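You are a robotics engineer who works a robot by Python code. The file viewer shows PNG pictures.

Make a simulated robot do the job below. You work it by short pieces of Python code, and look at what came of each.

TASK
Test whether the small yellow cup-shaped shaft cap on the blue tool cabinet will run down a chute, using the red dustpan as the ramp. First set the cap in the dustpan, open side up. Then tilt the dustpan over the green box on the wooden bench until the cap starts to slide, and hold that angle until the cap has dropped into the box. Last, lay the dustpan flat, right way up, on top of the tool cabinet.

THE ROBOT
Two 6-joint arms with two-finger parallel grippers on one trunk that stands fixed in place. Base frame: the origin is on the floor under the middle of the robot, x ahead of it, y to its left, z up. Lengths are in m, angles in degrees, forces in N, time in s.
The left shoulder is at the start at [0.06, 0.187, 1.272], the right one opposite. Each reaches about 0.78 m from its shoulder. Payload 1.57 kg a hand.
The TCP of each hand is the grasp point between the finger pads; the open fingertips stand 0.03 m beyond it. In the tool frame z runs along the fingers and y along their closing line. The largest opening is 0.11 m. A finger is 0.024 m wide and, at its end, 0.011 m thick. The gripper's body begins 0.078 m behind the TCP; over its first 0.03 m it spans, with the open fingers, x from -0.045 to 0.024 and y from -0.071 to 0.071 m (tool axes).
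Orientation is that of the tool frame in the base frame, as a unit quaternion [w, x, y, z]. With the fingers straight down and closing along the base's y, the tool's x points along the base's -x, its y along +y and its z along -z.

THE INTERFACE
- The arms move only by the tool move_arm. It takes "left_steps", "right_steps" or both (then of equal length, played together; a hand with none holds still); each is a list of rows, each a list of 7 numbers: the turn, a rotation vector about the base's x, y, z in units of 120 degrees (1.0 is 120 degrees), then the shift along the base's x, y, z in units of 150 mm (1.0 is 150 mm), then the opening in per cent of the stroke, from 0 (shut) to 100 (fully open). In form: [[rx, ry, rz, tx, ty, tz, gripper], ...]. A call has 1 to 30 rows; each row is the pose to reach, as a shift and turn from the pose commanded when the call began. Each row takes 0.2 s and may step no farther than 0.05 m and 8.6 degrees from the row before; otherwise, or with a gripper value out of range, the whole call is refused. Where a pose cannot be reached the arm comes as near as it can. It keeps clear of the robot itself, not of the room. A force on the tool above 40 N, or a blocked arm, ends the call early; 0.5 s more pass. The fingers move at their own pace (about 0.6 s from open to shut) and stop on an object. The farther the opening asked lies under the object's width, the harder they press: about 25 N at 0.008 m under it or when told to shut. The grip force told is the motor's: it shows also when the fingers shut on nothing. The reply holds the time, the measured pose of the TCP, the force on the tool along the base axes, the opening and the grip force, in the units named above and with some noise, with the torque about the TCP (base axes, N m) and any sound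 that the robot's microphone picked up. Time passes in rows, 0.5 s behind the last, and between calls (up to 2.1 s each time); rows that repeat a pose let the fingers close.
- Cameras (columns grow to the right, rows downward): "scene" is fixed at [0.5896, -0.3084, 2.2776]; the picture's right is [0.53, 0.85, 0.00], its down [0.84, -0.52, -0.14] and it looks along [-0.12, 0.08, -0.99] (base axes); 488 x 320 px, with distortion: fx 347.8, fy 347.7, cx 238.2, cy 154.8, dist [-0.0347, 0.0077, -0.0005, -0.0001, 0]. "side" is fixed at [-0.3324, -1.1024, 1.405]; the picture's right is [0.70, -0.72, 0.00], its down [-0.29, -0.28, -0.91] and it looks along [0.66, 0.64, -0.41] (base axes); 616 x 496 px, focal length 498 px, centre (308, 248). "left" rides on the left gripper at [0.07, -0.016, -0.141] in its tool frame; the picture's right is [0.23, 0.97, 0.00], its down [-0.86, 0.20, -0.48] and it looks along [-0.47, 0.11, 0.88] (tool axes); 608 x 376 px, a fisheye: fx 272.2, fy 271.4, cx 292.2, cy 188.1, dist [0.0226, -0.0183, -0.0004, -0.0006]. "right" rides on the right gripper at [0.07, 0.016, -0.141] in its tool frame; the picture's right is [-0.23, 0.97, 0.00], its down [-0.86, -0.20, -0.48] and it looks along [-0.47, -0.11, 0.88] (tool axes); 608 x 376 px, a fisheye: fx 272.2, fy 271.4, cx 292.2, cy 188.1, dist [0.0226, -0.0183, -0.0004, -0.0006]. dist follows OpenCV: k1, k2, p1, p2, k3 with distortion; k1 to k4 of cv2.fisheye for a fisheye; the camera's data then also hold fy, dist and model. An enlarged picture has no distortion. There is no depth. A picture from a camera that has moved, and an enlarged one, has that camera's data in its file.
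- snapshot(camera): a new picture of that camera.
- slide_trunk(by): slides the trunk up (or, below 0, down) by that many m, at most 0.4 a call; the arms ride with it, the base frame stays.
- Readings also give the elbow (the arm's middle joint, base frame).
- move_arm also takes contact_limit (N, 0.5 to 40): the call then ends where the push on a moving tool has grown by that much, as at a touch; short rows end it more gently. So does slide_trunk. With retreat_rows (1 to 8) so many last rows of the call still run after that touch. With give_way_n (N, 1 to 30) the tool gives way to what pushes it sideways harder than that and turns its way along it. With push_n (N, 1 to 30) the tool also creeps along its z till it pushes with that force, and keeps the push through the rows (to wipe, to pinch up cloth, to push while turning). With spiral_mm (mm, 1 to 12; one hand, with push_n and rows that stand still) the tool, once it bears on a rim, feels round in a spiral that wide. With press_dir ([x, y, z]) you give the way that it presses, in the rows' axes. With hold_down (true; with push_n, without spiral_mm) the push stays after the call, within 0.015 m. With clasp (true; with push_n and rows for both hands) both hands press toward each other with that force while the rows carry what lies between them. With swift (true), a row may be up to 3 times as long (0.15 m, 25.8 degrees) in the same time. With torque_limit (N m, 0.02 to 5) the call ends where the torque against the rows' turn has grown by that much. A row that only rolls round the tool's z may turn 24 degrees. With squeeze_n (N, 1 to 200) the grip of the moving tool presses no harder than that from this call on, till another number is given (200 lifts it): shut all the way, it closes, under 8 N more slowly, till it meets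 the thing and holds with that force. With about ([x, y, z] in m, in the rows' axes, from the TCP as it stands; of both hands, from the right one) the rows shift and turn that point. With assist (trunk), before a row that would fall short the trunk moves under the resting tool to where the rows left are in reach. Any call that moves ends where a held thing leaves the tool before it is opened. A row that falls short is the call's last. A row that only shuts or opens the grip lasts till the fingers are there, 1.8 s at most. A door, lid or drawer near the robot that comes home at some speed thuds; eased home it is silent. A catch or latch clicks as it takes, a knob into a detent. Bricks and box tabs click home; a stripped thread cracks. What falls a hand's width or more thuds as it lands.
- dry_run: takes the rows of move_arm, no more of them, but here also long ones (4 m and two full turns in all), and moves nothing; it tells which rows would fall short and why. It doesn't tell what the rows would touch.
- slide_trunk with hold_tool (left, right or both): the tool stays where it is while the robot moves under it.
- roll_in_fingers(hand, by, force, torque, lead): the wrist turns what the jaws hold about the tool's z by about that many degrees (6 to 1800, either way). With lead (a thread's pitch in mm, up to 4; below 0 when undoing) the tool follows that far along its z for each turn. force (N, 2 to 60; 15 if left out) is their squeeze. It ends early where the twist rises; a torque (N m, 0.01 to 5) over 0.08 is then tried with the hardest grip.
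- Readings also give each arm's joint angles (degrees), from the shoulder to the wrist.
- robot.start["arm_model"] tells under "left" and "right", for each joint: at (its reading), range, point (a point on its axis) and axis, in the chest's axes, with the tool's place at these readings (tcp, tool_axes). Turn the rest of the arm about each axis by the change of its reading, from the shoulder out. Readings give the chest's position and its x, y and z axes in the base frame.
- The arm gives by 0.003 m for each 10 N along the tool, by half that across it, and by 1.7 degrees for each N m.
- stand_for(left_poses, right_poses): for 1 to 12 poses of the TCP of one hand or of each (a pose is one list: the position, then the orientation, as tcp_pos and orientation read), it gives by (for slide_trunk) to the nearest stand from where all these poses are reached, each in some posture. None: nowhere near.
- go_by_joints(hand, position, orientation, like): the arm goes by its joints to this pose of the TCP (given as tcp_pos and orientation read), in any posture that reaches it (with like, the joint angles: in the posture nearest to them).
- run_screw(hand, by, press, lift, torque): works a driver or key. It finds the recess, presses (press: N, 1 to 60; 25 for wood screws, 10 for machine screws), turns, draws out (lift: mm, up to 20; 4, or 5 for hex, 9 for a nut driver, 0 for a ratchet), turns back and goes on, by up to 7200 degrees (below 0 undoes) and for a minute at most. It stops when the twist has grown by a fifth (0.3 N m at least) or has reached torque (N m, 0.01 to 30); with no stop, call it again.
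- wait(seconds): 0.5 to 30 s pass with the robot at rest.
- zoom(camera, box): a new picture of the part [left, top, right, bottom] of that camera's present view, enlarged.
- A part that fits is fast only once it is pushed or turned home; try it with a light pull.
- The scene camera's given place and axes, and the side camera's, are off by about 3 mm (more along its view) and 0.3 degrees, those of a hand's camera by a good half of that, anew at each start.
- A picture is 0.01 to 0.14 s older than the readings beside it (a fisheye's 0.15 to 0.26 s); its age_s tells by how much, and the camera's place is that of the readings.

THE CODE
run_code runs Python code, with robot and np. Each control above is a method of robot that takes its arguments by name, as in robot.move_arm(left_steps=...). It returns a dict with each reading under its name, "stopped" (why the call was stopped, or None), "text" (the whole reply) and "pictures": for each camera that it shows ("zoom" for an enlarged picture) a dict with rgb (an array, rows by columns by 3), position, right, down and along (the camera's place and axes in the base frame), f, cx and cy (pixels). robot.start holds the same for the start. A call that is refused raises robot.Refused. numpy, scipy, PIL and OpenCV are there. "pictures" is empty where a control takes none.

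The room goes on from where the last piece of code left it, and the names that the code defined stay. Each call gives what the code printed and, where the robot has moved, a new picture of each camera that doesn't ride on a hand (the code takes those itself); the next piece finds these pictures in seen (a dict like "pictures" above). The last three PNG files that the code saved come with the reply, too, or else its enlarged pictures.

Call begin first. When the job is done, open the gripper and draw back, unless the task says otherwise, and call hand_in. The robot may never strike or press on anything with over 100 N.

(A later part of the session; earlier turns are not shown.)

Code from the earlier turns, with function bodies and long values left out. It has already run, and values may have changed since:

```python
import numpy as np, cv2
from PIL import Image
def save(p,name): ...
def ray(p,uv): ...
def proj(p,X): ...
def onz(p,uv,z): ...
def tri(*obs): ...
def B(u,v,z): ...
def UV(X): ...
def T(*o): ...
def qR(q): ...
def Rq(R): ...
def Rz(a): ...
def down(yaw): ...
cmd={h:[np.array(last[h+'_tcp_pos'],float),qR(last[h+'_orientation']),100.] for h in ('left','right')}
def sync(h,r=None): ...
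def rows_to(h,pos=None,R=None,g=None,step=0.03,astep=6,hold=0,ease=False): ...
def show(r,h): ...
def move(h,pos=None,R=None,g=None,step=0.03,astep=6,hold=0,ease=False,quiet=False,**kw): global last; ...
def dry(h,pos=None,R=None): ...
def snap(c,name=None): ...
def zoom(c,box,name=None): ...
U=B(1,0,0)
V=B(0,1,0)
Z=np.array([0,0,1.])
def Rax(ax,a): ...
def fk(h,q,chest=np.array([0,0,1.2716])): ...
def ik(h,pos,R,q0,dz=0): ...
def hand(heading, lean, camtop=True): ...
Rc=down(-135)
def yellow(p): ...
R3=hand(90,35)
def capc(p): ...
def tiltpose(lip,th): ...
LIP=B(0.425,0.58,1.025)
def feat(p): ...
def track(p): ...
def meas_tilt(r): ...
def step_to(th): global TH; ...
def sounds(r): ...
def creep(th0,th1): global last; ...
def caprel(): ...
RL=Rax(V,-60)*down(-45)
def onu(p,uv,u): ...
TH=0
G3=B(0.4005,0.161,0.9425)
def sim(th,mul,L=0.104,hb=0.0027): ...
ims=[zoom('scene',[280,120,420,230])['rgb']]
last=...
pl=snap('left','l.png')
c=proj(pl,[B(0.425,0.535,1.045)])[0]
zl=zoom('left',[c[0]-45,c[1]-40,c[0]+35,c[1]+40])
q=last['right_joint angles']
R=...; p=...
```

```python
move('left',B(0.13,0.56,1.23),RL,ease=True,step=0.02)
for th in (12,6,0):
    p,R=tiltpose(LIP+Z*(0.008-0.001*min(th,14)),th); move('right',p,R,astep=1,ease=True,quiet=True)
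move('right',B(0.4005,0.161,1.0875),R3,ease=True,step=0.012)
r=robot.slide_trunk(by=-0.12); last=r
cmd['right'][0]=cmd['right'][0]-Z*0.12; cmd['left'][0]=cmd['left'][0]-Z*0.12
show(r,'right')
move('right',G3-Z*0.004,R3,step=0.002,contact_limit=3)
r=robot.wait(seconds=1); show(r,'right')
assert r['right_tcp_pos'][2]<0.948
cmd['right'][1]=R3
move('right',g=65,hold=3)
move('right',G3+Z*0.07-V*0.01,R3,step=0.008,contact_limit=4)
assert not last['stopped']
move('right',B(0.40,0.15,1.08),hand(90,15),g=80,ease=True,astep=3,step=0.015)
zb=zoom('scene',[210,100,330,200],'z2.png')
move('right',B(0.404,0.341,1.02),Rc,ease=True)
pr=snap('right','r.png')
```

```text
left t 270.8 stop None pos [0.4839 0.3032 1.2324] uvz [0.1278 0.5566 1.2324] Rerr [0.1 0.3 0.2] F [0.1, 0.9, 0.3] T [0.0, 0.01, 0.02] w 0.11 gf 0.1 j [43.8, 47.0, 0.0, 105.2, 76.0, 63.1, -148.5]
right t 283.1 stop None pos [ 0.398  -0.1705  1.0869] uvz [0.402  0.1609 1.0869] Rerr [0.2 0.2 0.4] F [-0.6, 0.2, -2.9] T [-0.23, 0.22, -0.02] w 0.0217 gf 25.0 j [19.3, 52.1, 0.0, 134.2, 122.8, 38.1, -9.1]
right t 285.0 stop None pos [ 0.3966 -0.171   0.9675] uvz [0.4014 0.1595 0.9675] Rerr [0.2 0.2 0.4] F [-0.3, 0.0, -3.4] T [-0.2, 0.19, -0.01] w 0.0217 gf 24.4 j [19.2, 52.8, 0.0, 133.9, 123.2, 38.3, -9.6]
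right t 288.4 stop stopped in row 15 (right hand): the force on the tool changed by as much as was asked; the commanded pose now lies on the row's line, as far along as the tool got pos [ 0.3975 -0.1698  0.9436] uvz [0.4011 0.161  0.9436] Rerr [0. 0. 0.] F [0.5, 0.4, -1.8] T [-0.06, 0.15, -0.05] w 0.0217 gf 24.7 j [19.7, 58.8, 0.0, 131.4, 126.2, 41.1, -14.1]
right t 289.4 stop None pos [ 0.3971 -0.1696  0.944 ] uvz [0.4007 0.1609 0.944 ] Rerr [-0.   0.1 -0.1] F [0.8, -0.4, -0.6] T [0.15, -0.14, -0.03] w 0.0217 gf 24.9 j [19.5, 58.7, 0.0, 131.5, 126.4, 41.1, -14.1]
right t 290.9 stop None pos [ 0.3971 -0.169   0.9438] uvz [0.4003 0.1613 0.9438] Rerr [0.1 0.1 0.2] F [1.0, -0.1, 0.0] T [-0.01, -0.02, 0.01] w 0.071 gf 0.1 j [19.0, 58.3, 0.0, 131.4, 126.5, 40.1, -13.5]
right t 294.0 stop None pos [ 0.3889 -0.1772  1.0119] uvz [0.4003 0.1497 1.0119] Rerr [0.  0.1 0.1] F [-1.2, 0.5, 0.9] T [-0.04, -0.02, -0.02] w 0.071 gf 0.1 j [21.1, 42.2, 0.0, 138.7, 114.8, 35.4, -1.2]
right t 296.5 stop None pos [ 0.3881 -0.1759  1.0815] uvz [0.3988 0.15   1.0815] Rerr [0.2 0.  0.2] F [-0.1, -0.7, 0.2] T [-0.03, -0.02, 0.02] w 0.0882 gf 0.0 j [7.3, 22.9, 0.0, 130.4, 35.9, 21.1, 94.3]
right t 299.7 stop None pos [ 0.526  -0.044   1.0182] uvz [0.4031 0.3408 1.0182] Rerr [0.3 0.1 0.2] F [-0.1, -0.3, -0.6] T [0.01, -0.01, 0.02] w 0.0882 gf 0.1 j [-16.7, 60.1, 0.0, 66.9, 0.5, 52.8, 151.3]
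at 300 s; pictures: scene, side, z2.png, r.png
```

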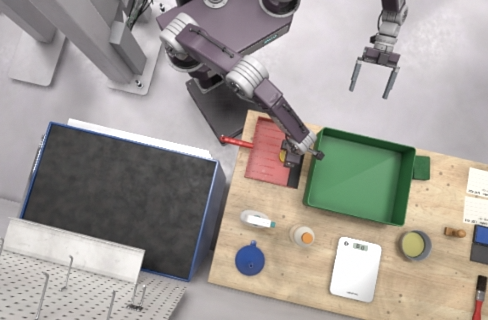

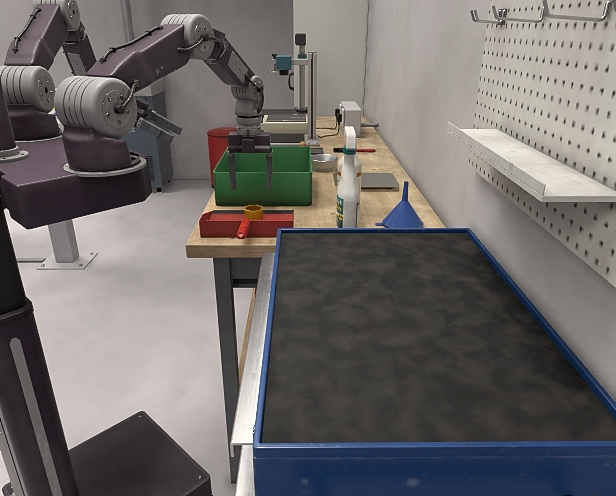

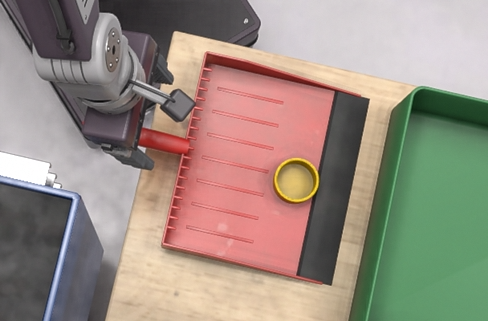

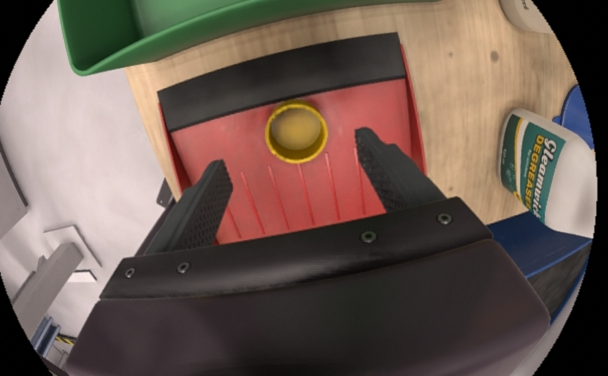

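```python
c1=UV(onz(pr,(296.5,133.5),0.931));c2=UV(onz(zb,(296.5,180),0.931));print(c1,c2)
c=(c1+c2)/2
GC2=B(c[0],c[1],0.9415)
move('right',GC2+Z*0.035,Rc,step=0.012,contact_limit=3)
assert not last['stopped']
move('right',GC2,Rc,step=0.005,contact_limit=3)
assert not last['stopped']
move('right',g=60,hold=1)
move('right',g=0,hold=6,squeeze_n=10)
zgrip2=last['right_tcp_pos'][2]
move('right',cmd['right'][0]+Z*0.06,ease=True,step=0.015)
move('right',B(0.402,c[1]+0.019,zgrip2+0.06),Rc,ease=True,step=0.01)
move('right',B(0.402,c[1]+0.019,zgrip2+0.014),Rc,step=0.008,contact_limit=3)
assert not last['stopped']
move('right',B(0.402,c[1]+0.019,zgrip2-0.002),Rc,step=0.001,contact_limit=2)
print('rise at touch',last['right_tcp_pos'][2]-zgrip2)
pr=snap('right','r.png')
```

```text
[0.4082 0.3426 0.931 ] [0.4079 0.3404 0.931 ]
right t 301.9 stop None pos [ 0.5302 -0.0469  0.9759] uvz [0.4081 0.3417 0.9759] Rerr [0.3 0.1 0. ] F [0.6, -0.7, -0.1] T [0.01, -0.01, 0.0] w 0.0882 gf 0.1 j [-16.3, 66.6, 0.0, 63.9, 0.5, 49.4, 150.8]
right t 303.8 stop None pos [ 0.5298 -0.0482  0.941 ] uvz [0.4087 0.3405 0.941 ] Rerr [0.3 0.1 0.2] F [-0.4, -0.6, -0.1] T [-0.01, 0.0, -0.01] w 0.0882 gf 0.1 j [-16.2, 71.5, 0.0, 61.9, 0.6, 46.5, 150.7]
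right t 304.6 stop None pos [ 0.528  -0.049   0.9414] uvz [0.408  0.3387 0.9414] Rerr [0.3 0.1 0.2] F [0.0, 0.0, 0.8] T [0.02, -0.01, -0.03] w 0.0662 gf 0.0 j [-16.2, 71.3, 0.0, 62.2, 0.5, 46.4, 150.7]
right t 307.0 stop None pos [ 0.5299 -0.048   0.9422] uvz [0.4086 0.3408 0.9422] Rerr [-0.1  0.5  0.1] F [-0.5, -0.5, -0.7] T [-0.02, 0.01, 0.0] w 0.0531 gf 9.0 j [-16.3, 72.0, 0.0, 60.8, 0.3, 47.5, 151.0]
right t 308.7 stop None pos [ 0.529  -0.0469  1.001 ] uvz [0.4072 0.3409 1.001 ] Rerr [-0.   0.4  0.1] F [0.3, -0.5, -0.5] T [0.03, -0.02, 0.0] w 0.0531 gf 9.2 j [-16.5, 63.2, 0.0, 65.0, 0.3, 52.1, 151.2]
right t 309.8 stop None pos [ 0.5388 -0.0295  1.0017] uvz [0.4018 0.3601 1.0017] Rerr [0.3 0.4 0.2] F [0.1, 0.4, -0.1] T [0.01, 0.02, -0.02] w 0.0531 gf 10.3 j [-18.0, 66.4, 0.0, 57.6, 0.5, 56.1, 152.5]
right t 312.1 stop None pos [ 0.5401 -0.0297  0.9563] uvz [0.4029 0.3609 0.9563] Rerr [0.4 0.3 0. ] F [0.1, 0.0, 0.4] T [0.0, -0.02, -0.01] w 0.0531 gf 9.8 j [-17.8, 72.7, 0.0, 55.2, 0.6, 52.1, 152.3]
right t 315.4 stop stopped in row 14 (right hand): the force on the tool changed by as much as was asked; the commanded pose now lies on the row's line, as far along as the tool got pos [ 0.5394 -0.0313  0.9458] uvz [0.4035 0.3593 0.9458] Rerr [0. 0. 0.] F [-0.5, 0.3, 0.0] T [0.0, 0.04, 0.02] w 0.0531 gf 9.2 j [-17.8, 74.5, 0.0, 53.9, 0.6, 51.6, 152.3]
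rise at touch 0.0035999999999999366
at 315 s; pictures: scene, side, r.png
```

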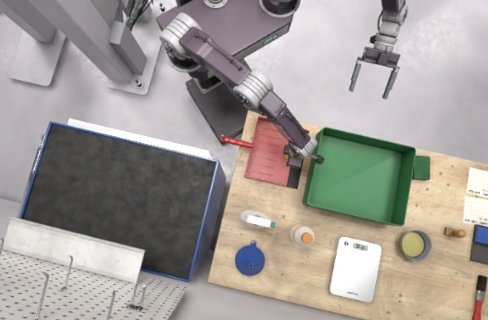

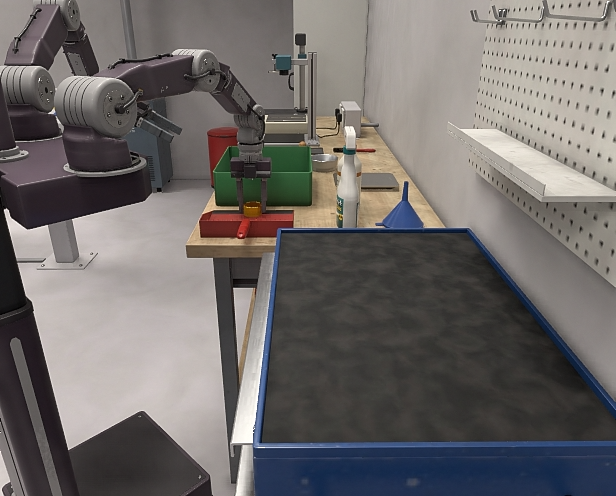

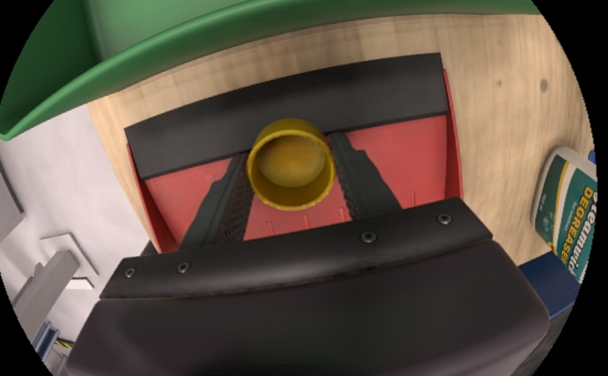

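```python
move('right',g=70,hold=4)
move('right',cmd['right'][0]+Z*0.10,Rc,ease=True,step=0.015,squeeze_n=200)
move('right',B(0.40,0.15,1.08),hand(90,15),ease=True)
zb=zoom('scene',[250,125,320,185],'z2.png')
R4=hand(90,40);G4=B(0.4005,0.161,0.9425)
q=last['right_joint angles']
for p in (G4+Z*0.06,G4,G4+Z*0.025): q,e=ik('right',p,R4,q);print(q,e)
dry('right',G4+Z*0.06,R4);dry('right',G4,R4)
```

```text
right t 316.7 stop None pos [ 0.5384 -0.0293  0.9451] uvz [0.4014 0.36   0.9451] Rerr [-0.   0.1  0. ] F [-1.3, -0.7, 0.2] T [0.01, 0.01, 0.01] w 0.0773 gf 0.0 j [-17.9, 74.6, 0.0, 53.7, 0.5, 51.8, 152.4]
right t 319.4 stop None pos [ 0.5393 -0.0299  1.0449] uvz [0.4025 0.3602 1.0449] Rerr [-0.1 -0.1  0.2] F [1.0, 0.1, 0.4] T [-0.01, -0.01, 0.0] w 0.0773 gf 0.0 j [-18.1, 60.7, 0.0, 59.1, 0.0, 60.1, 153.0]
right t 322.2 stop None pos [ 0.3882 -0.175   1.078 ] uvz [0.3982 0.1508 1.078 ] Rerr [-0.2 -0.3 -0.2] F [0.3, -0.5, 0.1] T [0.01, -0.01, 0.01] w 0.0773 gf 0.1 j [6.6, 23.0, 0.0, 130.9, 35.9, 19.9, 95.3]
[ 23.  47.   0. 137. 117.  42.  -6.] 0.0
[ 23.  61.   0. 131. 124.  46. -16.] 0.0
[ 23.  55.   0. 134. 122.  44. -12.] 0.0
every row is in reach
every row is in reach
at 322 s; pictures: scene, side, z2.png
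```

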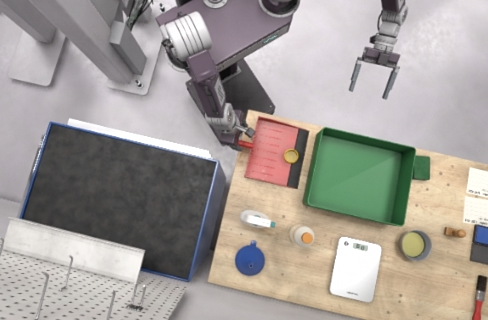

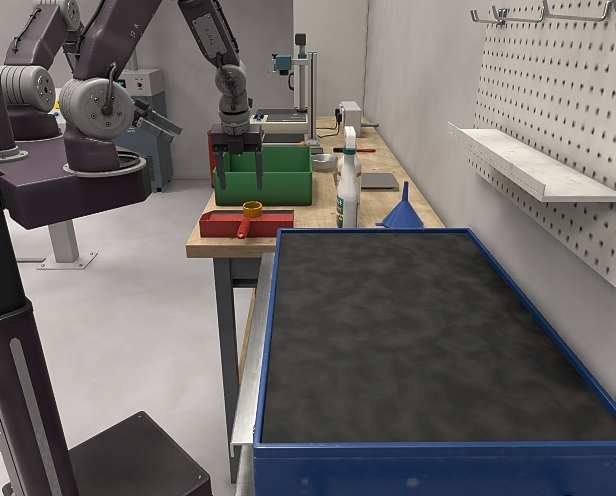

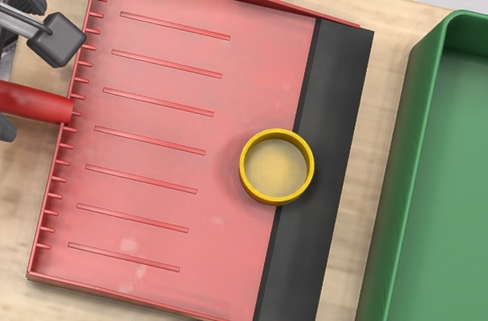

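```python
move('right',G4+Z*0.06,R4,g=65,ease=True,astep=3,step=0.015)
pr=snap('right');print(proj(pr,[G4]))
move('right',G4,R4,step=0.007,contact_limit=3)
assert not last['stopped']
pr0=snap('right','r0.png')
move('right',g=32,hold=1)
move('right',g=0,hold=4,squeeze_n=200)
a=qR(last['right_orientation']).apply([0,0,1]);LEAN0=np.degrees(np.arctan2(a@V,-a[2]));print(LEAN0)
move('right',cmd['right'][0]+Z*0.025,step=0.004,ease=True)
r=robot.wait(seconds=1); show(r,'right')
pr=snap('right','r.png')
zb=zoom('scene',[250,125,320,185],'z2.png')
```

```text
right t 325.4 stop None pos [ 0.3969 -0.1689  1.0014] uvz [0.4001 0.1612 1.0014] Rerr [-0.2  0.4 -0.2] F [0.1, 0.7, -0.1] T [-0.02, 0.01, -0.01] w 0.0716 gf 0.0 j [22.2, 48.0, 0.0, 137.8, 118.7, 42.4, -7.7]
[[304.5275 196.0475]]
right t 328.6 stop None pos [ 0.3967 -0.1682  0.9414] uvz [0.3994 0.1616 0.9414] Rerr [-0.2  0.4 -0.2] F [0.2, -0.3, -0.3] T [-0.02, 0.0, -0.02] w 0.0716 gf 0.1 j [22.2, 61.6, 0.0, 131.5, 125.2, 46.3, -16.6]
right t 329.4 stop None pos [ 0.3969 -0.1673  0.9412] uvz [0.3989 0.1624 0.9412] Rerr [-0.3 -0.2 -0.4] F [-0.9, 0.4, -0.1] T [0.0, -0.01, 0.01] w 0.0352 gf 0.1 j [21.8, 61.9, 0.0, 131.8, 126.3, 46.9, -17.7]
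right t 330.8 stop None pos [ 0.3964 -0.1673  0.9416] uvz [0.3986 0.162  0.9416] Rerr [-0.2  0.1 -0.1] F [1.5, 0.1, -0.4] T [-0.16, -0.01, -0.09] w 0.022 gf 25.2 j [21.8, 61.7, 0.0, 131.9, 126.3, 46.8, -17.5]
39.802953383710175
right t 332.9 stop None pos [ 0.3935 -0.1678  0.9665] uvz [0.3969 0.1596 0.9665] Rerr [-0.3 -0.2 -0.4] F [-0.4, 0.3, -3.7] T [-0.26, 0.24, -0.01] w 0.022 gf 25.0 j [22.2, 56.2, 0.0, 135.1, 124.1, 45.5, -15.1]
right t 333.9 stop None pos [ 0.3936 -0.1679  0.9663] uvz [0.397  0.1596 0.9663] Rerr [-0.  -0.3 -0.3] F [-0.5, 1.0, -2.4] T [-0.21, 0.21, 0.0] w 0.022 gf 25.1 j [22.2, 56.3, 0.0, 135.0, 124.2, 45.5, -15.1]
at 334 s; pictures: scene, side, r0.png, r.png, z2.png
```

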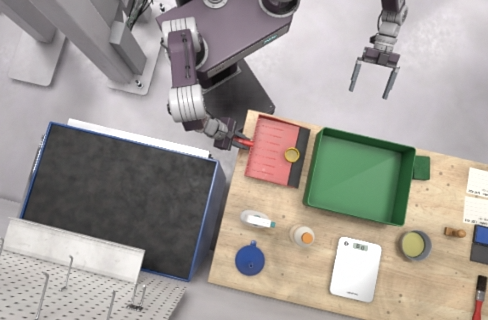

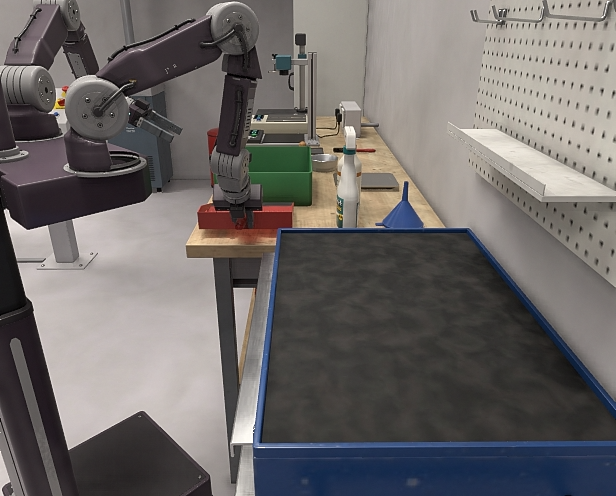

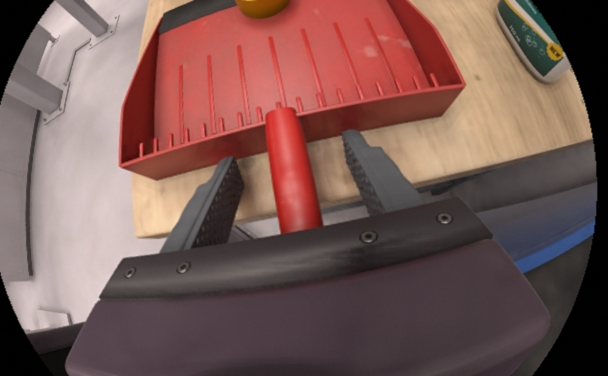

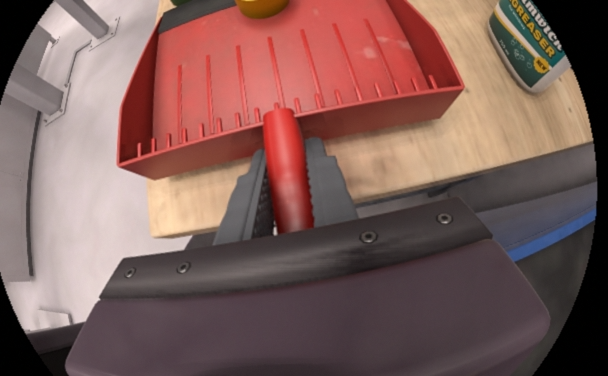

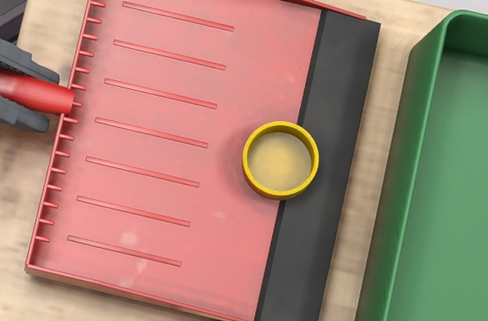

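```python
r=robot.slide_trunk(by=0.12); last=r
cmd['right'][0]=cmd['right'][0]+Z*0.12; cmd['left'][0]=cmd['left'][0]+Z*0.12
def tiltpose(lip,th):
    t=np.radians(th)
    return lip-V*(0.2515*np.cos(t)-0.044*np.sin(t))+Z*(0.2515*np.sin(t)+0.044*np.cos(t)),hand(90,40-th)
def meas_tilt(r):
    a=qR(r['right_orientation']).apply([0,0,1]); return LEAN0-np.degrees(np.arctan2(a@V,-a[2]))
LIP=B(0.425,0.57,1.025)
p,R=tiltpose(LIP,0)
move('right',p+Z*0.008,R,ease=True,step=0.012)
move('left',B(0.21,0.545,1.16),RL,ease=True,step=0.015)
def edge(p):
    f=feat(p)[0:60,255:275].mean(1)
    i=np.where(f>0.2)[0]
    if len(i)==0: return -1
    i=i.max(); return round(float(i+(f[i]-0.2)/(f[i]-f[i+1])),2)
def sideview(name=None):
    pl=snap('left');c=proj(pl,[LIP-V*0.04+Z*0.02])[0]
    zl=zoom('left',[c[0]-55,c[1]-55,c[0]+55,c[1]+55]);im=zl['rgb'][::-1,::-1]
    if name: Image.fromarray(im).save(name)
    return im
pr=snap('right','r.png');print(edge(pr),feat(pr)[0:30,255:275].mean(1).round(2))
sideview('z1.png')
zb=zoom('scene',[260,110,420,235],'z2.png')
```

```text
right t 340.8 stop None pos [ 0.5233 -0.073   1.0757] uvz [0.4216 0.3184 1.0757] Rerr [-0.4 -0.1 -0.2] F [0.6, 0.2, -2.5] T [-0.23, 0.19, 0.01] w 0.022 gf 25.1 j [-0.6, 61.5, 0.0, 106.9, 124.1, 32.5, 14.5]
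left t 343.5 stop None pos [0.5318 0.2351 1.1619] uvz [0.2098 0.5423 1.1619] Rerr [-0.   0.1  0.2] F [0.8, 0.1, -0.2] T [0.05, -0.01, 0.01] w 0.11 gf 0.0 j [31.4, 59.1, 0.0, 102.1, 92.3, 57.3, -158.3]
18.19 [0.47 0.47 0.47 0.47 0.47 0.47 0.47 0.48 0.48 0.48 0.49 0.49 0.5  0.5
 0.49 0.45 0.39 0.31 0.22 0.13 0.08 0.06 0.05 0.05 0.05 0.05 0.05 0.05
 0.05 0.04]
at 344 s; pictures: scene, side, r.png, z1.png, z2.png
```

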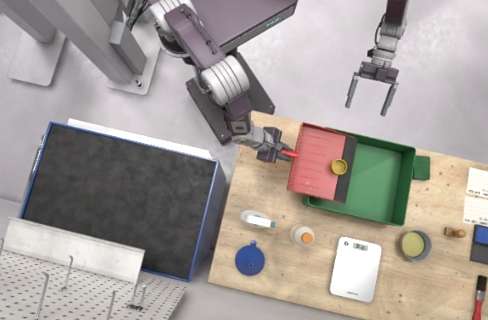

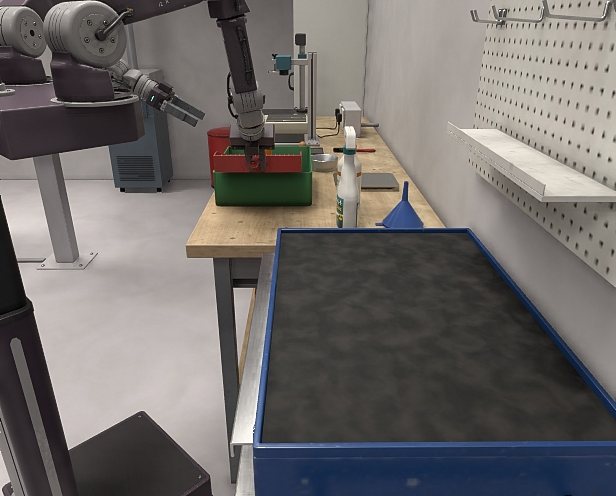

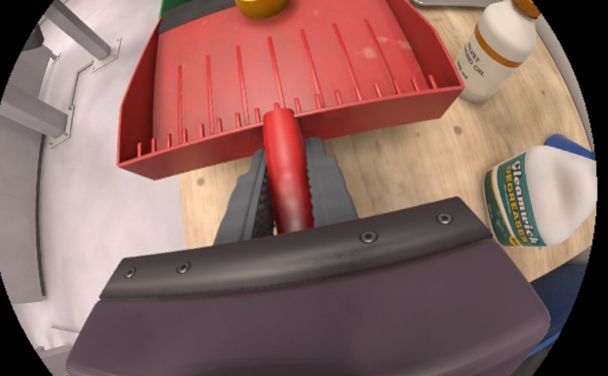

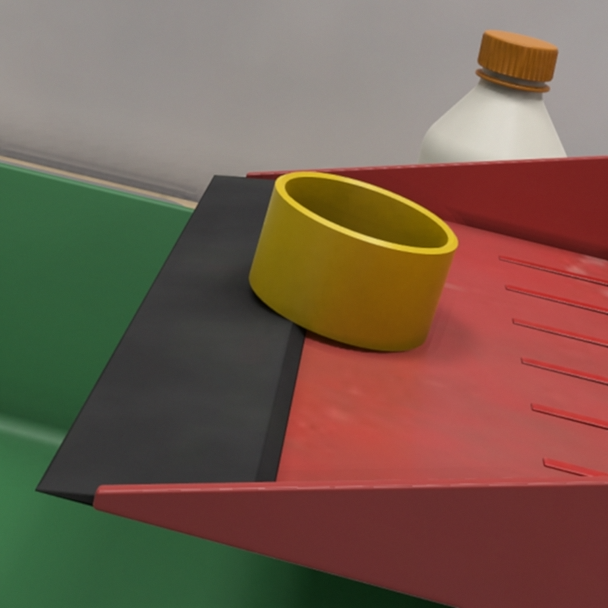

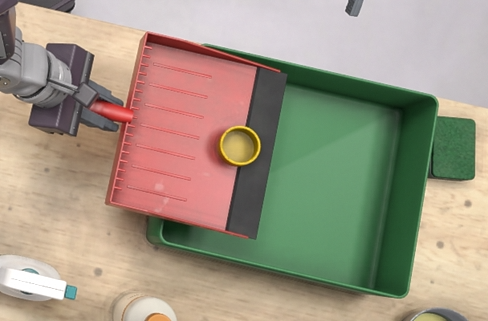

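```python
def go_tilt(th,astep=0.25,ease=False):
    global TH
    p,R=tiltpose(LIP+Z*(0.008-0.001*min(th,14)),th); move('right',p,R,astep=astep,step=0.01 if ease else 0.003,ease=ease,quiet=True);TH=th
def creep2(th0,th1):
    global last
    e0=edge(snap('right'))
    for th in np.arange(th0,th1+.01,0.5):
        go_tilt(th); s=sounds(last); e1=edge(snap('right'))
        last=robot.wait(seconds=0.5); s+=sounds(last); e2=edge(snap('right'))
        print(last['clock'],th,round(meas_tilt(last),1),e1,e2,s)
        if e2<0 or e1-e2>0.5 or e0-e2>2 or last['stopped']: return True
        e0=e2
    return False
for th in (5,10,14):
    go_tilt(th,0.6,True); print(th,round(meas_tilt(last),1),edge(snap('right')))
moved=creep2(14.5,24)
print('moved',moved)
if moved:
    for i in range(3):
        last=robot.wait(seconds=1); print(last['clock'],round(meas_tilt(last),1),edge(snap('right')),sounds(last))
sideview('z1.png')
zb=zoom('scene',[260,110,420,235],'z2.png')
```

```text
5 5.1 18.47
10 9.8 18.5
14 14.0 17.88
354.0 14.5 14.0 17.75 17.77 []
355.3 15.0 14.5 17.66 17.66 []
356.5 15.5 15.0 17.49 17.51 []
357.6 16.0 15.6 17.29 17.35 []
359.2 16.5 16.0 17.05 17.06 []
360.4 17.0 16.7 16.86 16.86 []
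362.0 17.5 17.3 16.66 16.69 []
363.4 18.0 17.7 16.43 16.44 []
364.6 18.5 18.1 16.33 16.12 []
366.2 19.0 18.8 15.85 15.85 []
367.6 19.5 19.2 15.47 15.47 []
369.0 20.0 19.9 15.08 14.96 []
370.4 20.5 20.3 14.25 14.23 []
371.6 21.0 21.0 14.22 13.67 []
moved True
372.6 21.0 13.7 []
373.6 21.0 13.7 []
374.6 21.0 13.7 []
at 375 s; pictures: scene, side, z1.png, z2.png
```

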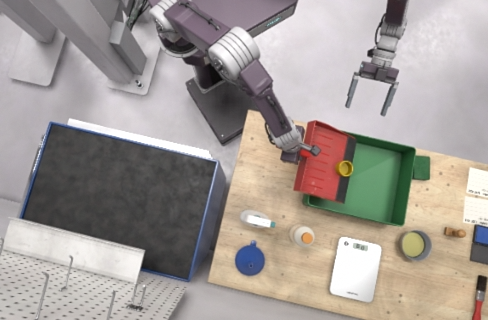

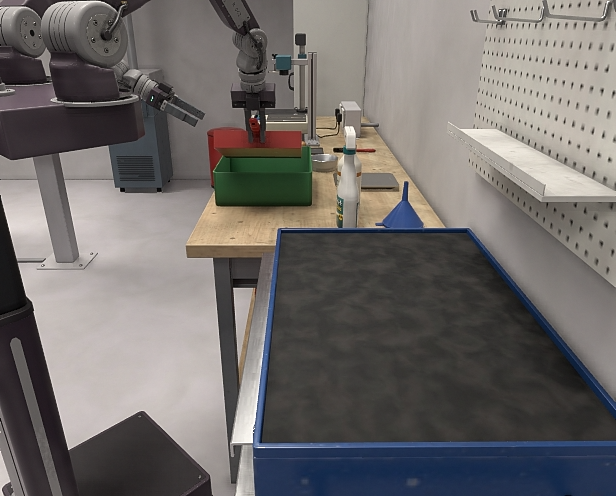

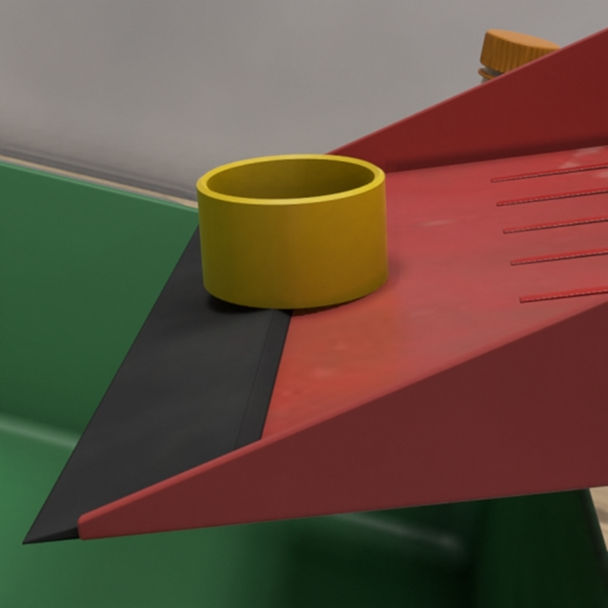

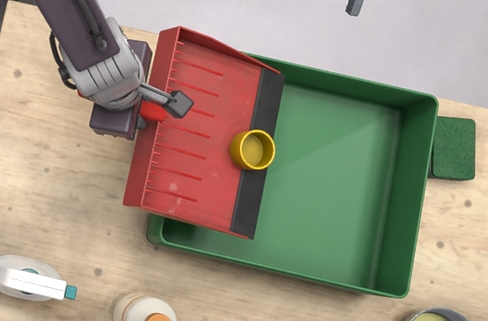

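```python
e0=edge(snap('right'))
for th in np.arange(21.5,25.1,0.5):
    go_tilt(th); s=sounds(last); es=[edge(snap('right'))]
    for k in range(3):
        last=robot.wait(seconds=0.6); s+=sounds(last); es.append(edge(snap('right')))
    print(last['clock'],th,round(meas_tilt(last),1),es,s)
    if es[-1]<0 or es[-2]-es[-1]>0.2 or e0-es[-1]>4 or last['stopped']: print('sliding');break
    e0=es[-1]
last=robot.wait(seconds=2);print(round(meas_tilt(last),1),sounds(last))
sideview('z1.png')
zb=zoom('scene',[260,110,420,235],'z2.png')
```

```text
377.8 21.5 21.2 [13.63, -1, -1, -1] ['heard: thud']
sliding
21.2 []
at 380 s; pictures: scene, side, z1.png, z2.png
```

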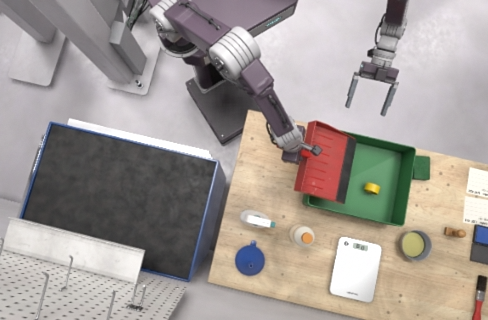

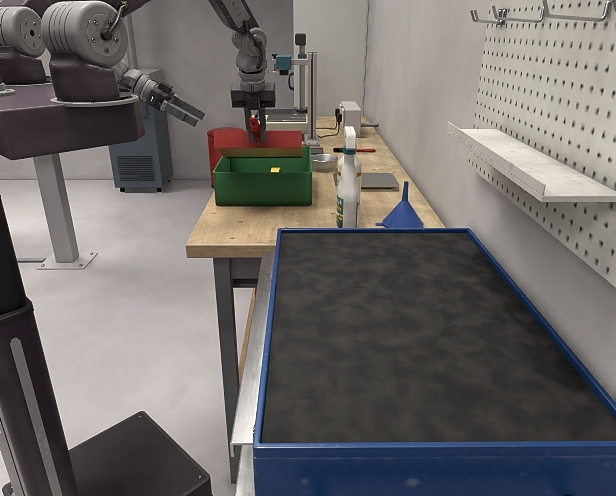

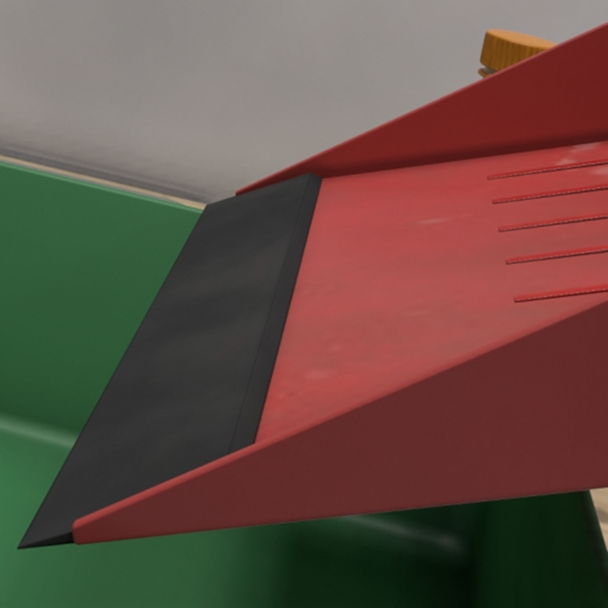

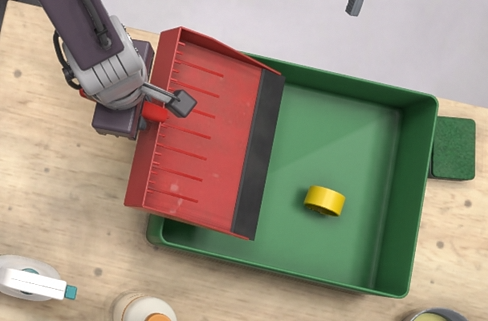

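```python
move('left',B(0.05,0.55,1.28),RL,ease=True,step=0.03)
move('left',[0.25,0.42,1.39],down(20),ease=True,astep=5.5)
for th in (10,0):
    p,R=tiltpose(LIP+Z*0.03,th); move('right',p,R,astep=2,ease=True,quiet=True)
show(last,'right')
way=[(0.42,0.12,1.13,90),(0.47,-0.05,1.15,80),(0.55,-0.17,1.15,50),(0.635,-0.24,1.15,15)]
q=last['right_joint angles'];prev=(*UV(cmd['right'][0]),90)
def outline(u,v,h):
    f=np.array([np.cos(np.radians(h)),np.sin(np.radians(h))]);l=np.array([-f[1],f[0]])
    return np.array([np.array([u,v])+f*a+l*b for a in np.linspace(0.035,0.252,8) for b in np.linspace(-0.123,0.123,8)]+[np.array([u,v])-f*0.09])
for w in way:
    dm=9
    for t in np.linspace(0,1,11):
        s=np.array(prev)*(1-t)+np.array(w)*t
        q,e=ik('right',B(*s[:3]),hand(s[3],40),q,0.12)
        o=outline(s[0],s[1],s[3]);dm=min(dm,min(np.linalg.norm(o-np.array(b),axis=1).min() for b in [(0.669,0.24),(0.669,0.29),(0.69,0.44)]))
    print(w,q,e,'bottle axis dist',round(dm,3),o.min(0),o.max(0));prev=w
print(ik('right',B(0.635,-0.24,1.0),hand(15,40),q,0))
```

```text
left t 382.2 stop None pos [0.4217 0.3506 1.2813] uvz [0.0503 0.5461 1.2813] Rerr [-0.   0.1  0.2] F [0.1, 0.7, -0.1] T [0.01, -0.02, 0.02] w 0.11 gf 0.0 j [55.9, 39.5, 0.0, 106.5, 64.1, 71.0, -144.5]
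left t 387.5 stop None pos [0.2473 0.4182 1.3919] uvz [-0.1208  0.4706  1.3919] Rerr [-0.1 -0.   0. ] F [0.5, -0.5, 0.6] T [0.01, 0.01, 0.0] w 0.11 gf 0.1 j [51.2, 2.5, 0.0, 104.9, 0.1, 72.7, -31.3]
right t 392.0 stop None pos [ 0.5246 -0.0745  1.0971] uvz [0.4236 0.3183 1.0971] Rerr [-0.1 -0.1 -0. ] F [0.8, -0.1, -1.8] T [-0.22, 0.19, 0.04] w 0.022 gf 25.2 j [-0.5, 57.6, 0.0, 108.7, 120.9, 31.6, 18.0]
(0.42, 0.12, 1.13, 90) [ 33.  46.   0. 136. 104.  41.  -3.] 0.0 bottle axis dist 0.123 [0.297 0.03 ] [0.543 0.372]
(0.47, -0.05, 1.15, 80) [ 68.  43.   0. 128.  67.  43.  14.] 0.0 bottle axis dist 0.057 [ 0.3549 -0.1386] [0.6349 0.2195]
(0.55, -0.17, 1.15, 50) [ 81.  47.   0. 115.  73.  42.  28.] 0.0 bottle axis dist 0.072 [ 0.4783 -0.2389] [0.8062 0.1021]
(0.635, -0.24, 1.15, 15) [ 77.  49.   0. 108. 103.  29.  36.] 0.0 bottle axis dist 0.147 [ 0.5481 -0.3498] [ 0.9102 -0.056 ]
(array([ 77.,  54.,   0., 107., 109.,  30.,  29.]), 0.0)
at 392 s; pictures: scene, side
```

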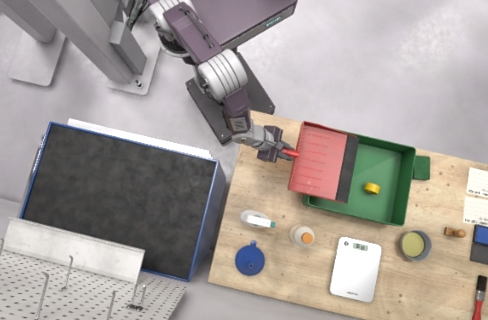

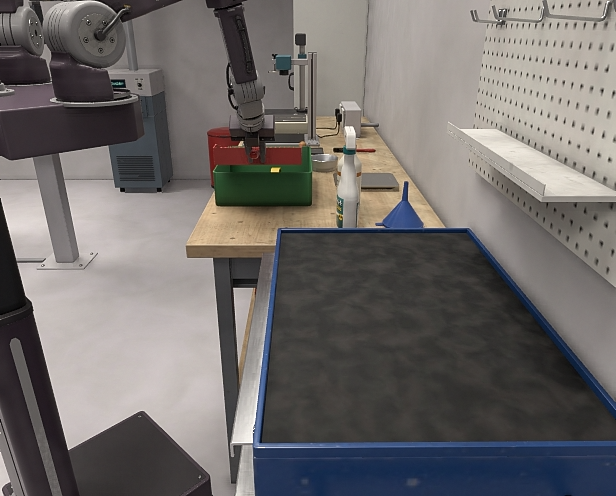

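```python
way=[(0.42,0.12,1.13,90),(0.44,-0.09,1.13,88),(0.53,-0.20,1.13,50),(0.62,-0.24,1.13,10)]
q=last['right_joint angles'];prev=(*UV(cmd['right'][0]),90);ok=True
for w in way:
    dm=9
    for t in np.linspace(0,1,11):
        s=np.array(prev)*(1-t)+np.array(w)*t
        q,e=ik('right',B(*s[:3]),hand(s[3],40),q,0.12);ok&=e<0.005
        o=outline(s[0],s[1],s[3]);dm=min(dm,min(np.linalg.norm(o-np.array(b),axis=1).min() for b in [(0.669,0.24),(0.669,0.29),(0.69,0.44)]))
    print(w,q,e,'bottle axis dist',round(dm,3),o.min(0),o.max(0));prev=w;ok&=dm>0.09
assert ok
for w in way:
    move('right',B(*w[:3]),hand(w[3],40),ease=True,step=0.022,astep=4)
    assert not last['stopped']
pr=snap('right','r.png')
```

```text
(0.42, 0.12, 1.13, 90) [ 33.  46.   0. 136. 104.  41.  -3.] 0.0 bottle axis dist 0.123 [0.297 0.03 ] [0.543 0.372]
(0.44, -0.09, 1.13, 88) [ 76.  48.   0. 124.  53.  45.  11.] 0.0 bottle axis dist 0.107 [ 0.3183 -0.1799] [0.5717 0.1661]
(0.53, -0.2, 1.13, 50) [ 87.  51.   0. 113.  70.  43.  24.] 0.0 bottle axis dist 0.126 [ 0.4583 -0.2689] [0.7862 0.0721]
(0.62, -0.24, 1.13, 10) [ 76.  50.   0. 114. 121.  30.  22.] 0.0 bottle axis dist 0.182 [ 0.5314 -0.3551] [ 0.8895 -0.0751]
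right t 396.1 stop None pos [ 0.3799 -0.2094  1.1288] uvz [0.4167 0.1206 1.1288] Rerr [-0.  -0.1 -0.1] F [-0.5, -0.1, -3.1] T [-0.22, 0.21, -0.01] w 0.022 gf 25.2 j [32.6, 46.4, 0.0, 137.3, 107.0, 41.1, -5.7]
right t 400.2 stop None pos [ 0.2462 -0.3738  1.1294] uvz [ 0.4384 -0.0902  1.1294] Rerr [ 0.  -0.1 -0.1] F [-0.3, -0.6, -2.8] T [-0.18, 0.2, 0.01] w 0.022 gf 24.8 j [76.3, 48.0, 0.0, 124.8, 54.4, 43.8, 8.7]
right t 403.5 stop None pos [ 0.2314 -0.5147  1.1292] uvz [ 0.5276 -0.2003  1.1292] Rerr [ 0. -0.  0.] F [-0.6, 0.5, -3.3] T [-0.01, 0.29, 0.01] w 0.022 gf 25.3 j [87.3, 50.8, 0.0, 114.0, 70.5, 43.0, 22.7]
right t 407.0 stop None pos [ 0.2676 -0.6057  1.127 ] uvz [ 0.6175 -0.2391  1.127 ] Rerr [ 0.1 -0.  -0.3] F [-0.3, 0.1, -2.9] T [0.2, 0.24, 0.03] w 0.022 gf 25.0 j [76.4, 50.7, 0.0, 114.9, 122.8, 30.4, 19.3]
at 407 s; pictures: scene, side, r.png
```

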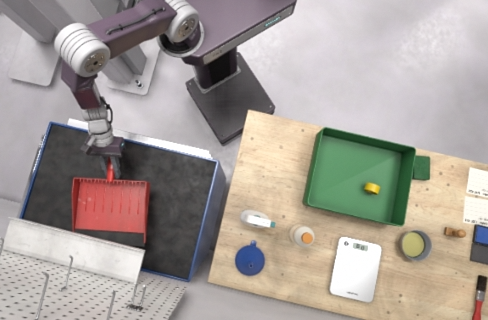

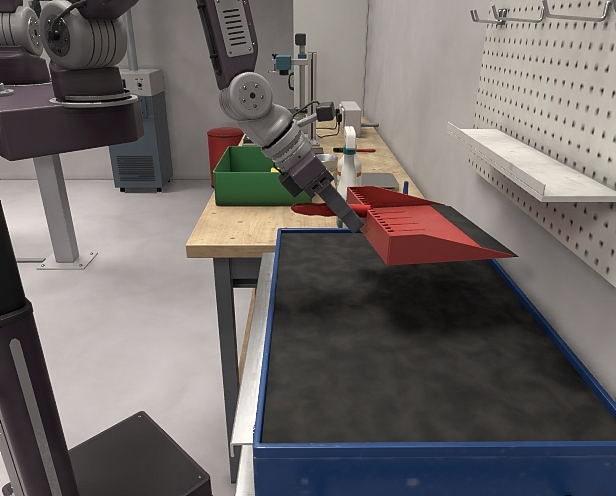

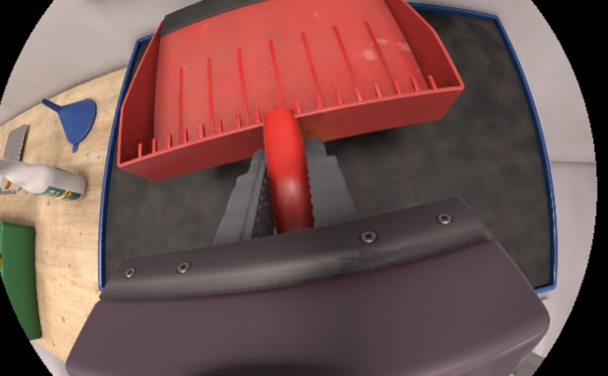

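```python
r=robot.slide_trunk(by=-0.10); last=r
cmd['right'][0]=cmd['right'][0]-Z*0.10; cmd['left'][0]=cmd['left'][0]-Z*0.10
show(r,'right')
R5=hand(10,40)
move('right',B(0.62,-0.24,0.992),R5,step=0.002,contact_limit=3)
r=robot.wait(seconds=1); show(r,'right')
zc=zoom('side',[270,200,530,340],'z3.png')
```

```text
right t 408.8 stop None pos [ 0.2668 -0.6066  1.0289] uvz [ 0.6176 -0.2403  1.0289] Rerr [ 0.1 -0.1 -0. ] F [-0.3, 0.5, -2.3] T [0.13, 0.24, -0.01] w 0.022 gf 25.2 j [76.5, 50.7, 0.0, 114.8, 122.7, 30.5, 19.4]
right t 412.5 stop stopped in row 16 (right hand): the force on the tool changed by as much as was asked; the commanded pose now lies on the row's line, as far along as the tool got pos [ 0.2666 -0.6049  1.0015] uvz [ 0.6162 -0.2392  1.0015] Rerr [0. 0. 0.] F [0.4, 0.4, -1.0] T [-0.08, -0.05, -0.01] w 0.022 gf 25.3 j [76.7, 56.0, 0.0, 113.5, 128.3, 33.6, 12.7]
right t 413.5 stop None pos [ 0.2676 -0.6057  1.001 ] uvz [ 0.6175 -0.2391  1.001 ] Rerr [0.1 0.1 0.2] F [1.1, 0.9, -0.3] T [-0.05, -0.24, 0.03] w 0.022 gf 25.5 j [76.6, 55.9, 0.0, 113.3, 128.2, 33.3, 13.0]
at 413 s; pictures: scene, side, z3.png
```

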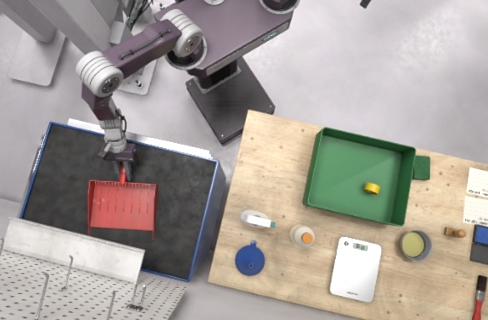

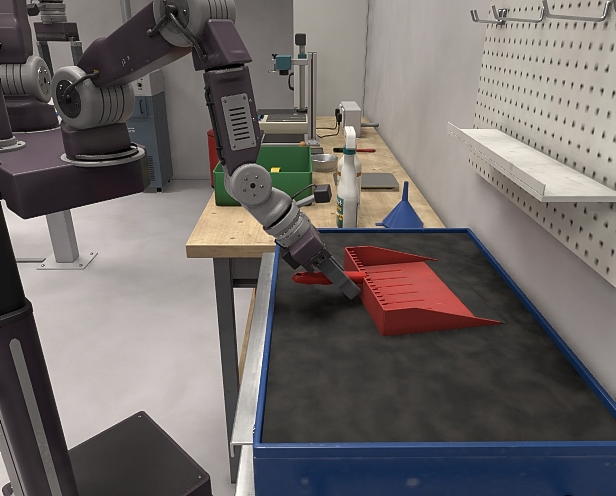

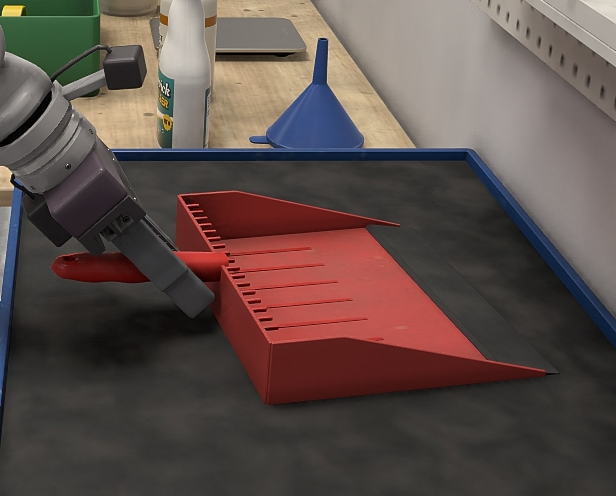

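```python
move('right',g=70,hold=3)
move('right',cmd['right'][0]+Z*0.07-U*0.02,R5,step=0.008,contact_limit=4)
assert not last['stopped']
move('right',B(0.45,-0.27,1.27),hand(10,15),g=100,ease=True,step=0.025,astep=4)
last=robot.wait(seconds=2);print(sounds(last))
zc=zoom('side',[270,200,530,350],'z1.png')
zb=zoom('scene',[220,110,440,310],'z2.png')
za=zoom('scene',[20,115,230,290],'z3.png')
```

```text
right t 414.8 stop None pos [ 0.2673 -0.606   1.0007] uvz [ 0.6175 -0.2395  1.0007] Rerr [0.6 0.8 0. ] F [0.3, 0.0, 0.4] T [0.02, -0.01, 0.0] w 0.0765 gf 0.1 j [76.3, 55.7, 0.0, 112.9, 127.3, 32.1, 14.2]
right t 418.3 stop None pos [ 0.2535 -0.5916  1.0717] uvz [ 0.5976 -0.2391  1.0717] Rerr [ 0.4  0.4 -0.1] F [-0.6, 0.3, 0.0] T [0.01, 0.0, 0.01] w 0.0765 gf 0.0 j [77.8, 40.9, 0.0, 121.1, 115.7, 28.5, 25.9]
right t 422.3 stop None pos [ 0.1291 -0.5112  1.2705] uvz [ 0.4528 -0.2702  1.2705] Rerr [0.3 0.6 0. ] F [-0.1, 0.0, 0.0] T [0.03, 0.01, 0.02] w 0.1095 gf 0.0 j [86.3, 2.6, 0.0, 111.8, 13.1, 57.2, 122.4]
[]
at 424 s; pictures: scene, side, z1.png, z2.png, z3.png
```

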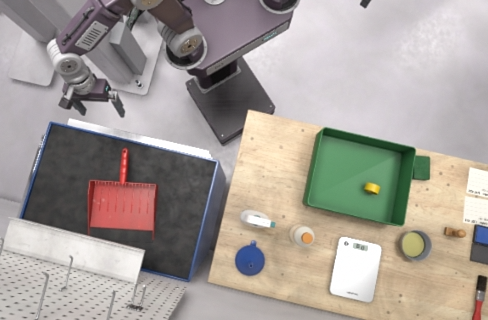

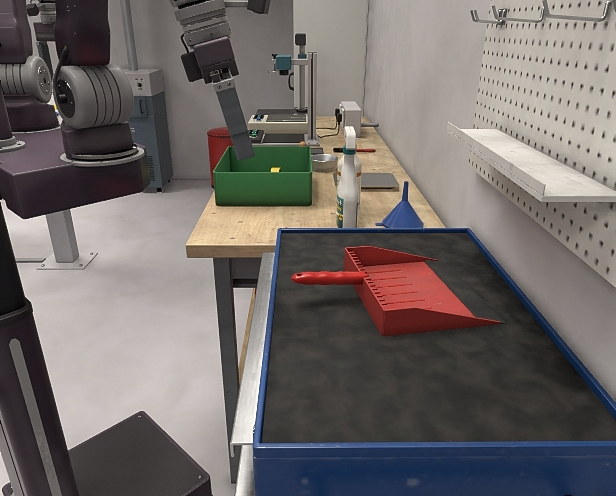

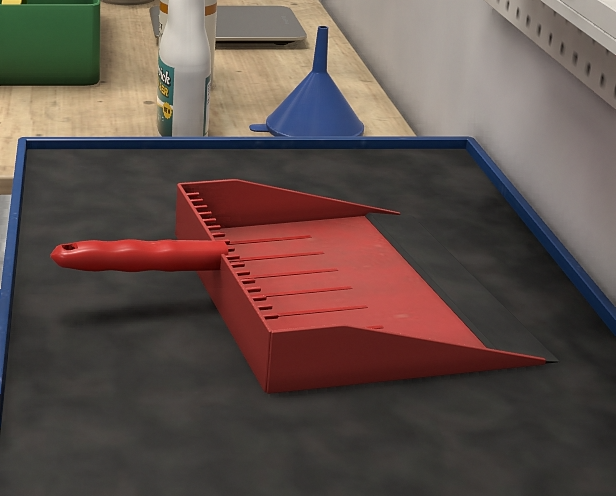

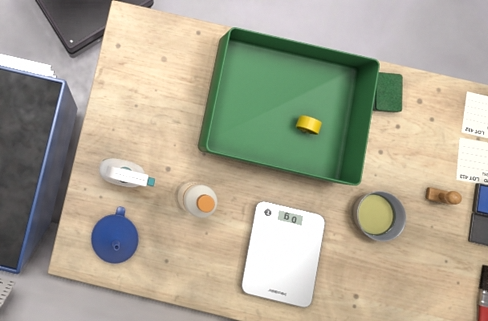

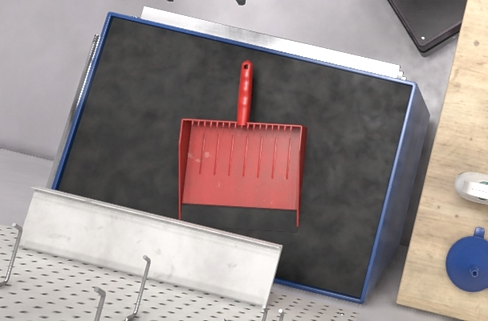

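Request:
hand_in()

```text
Handed in.
```

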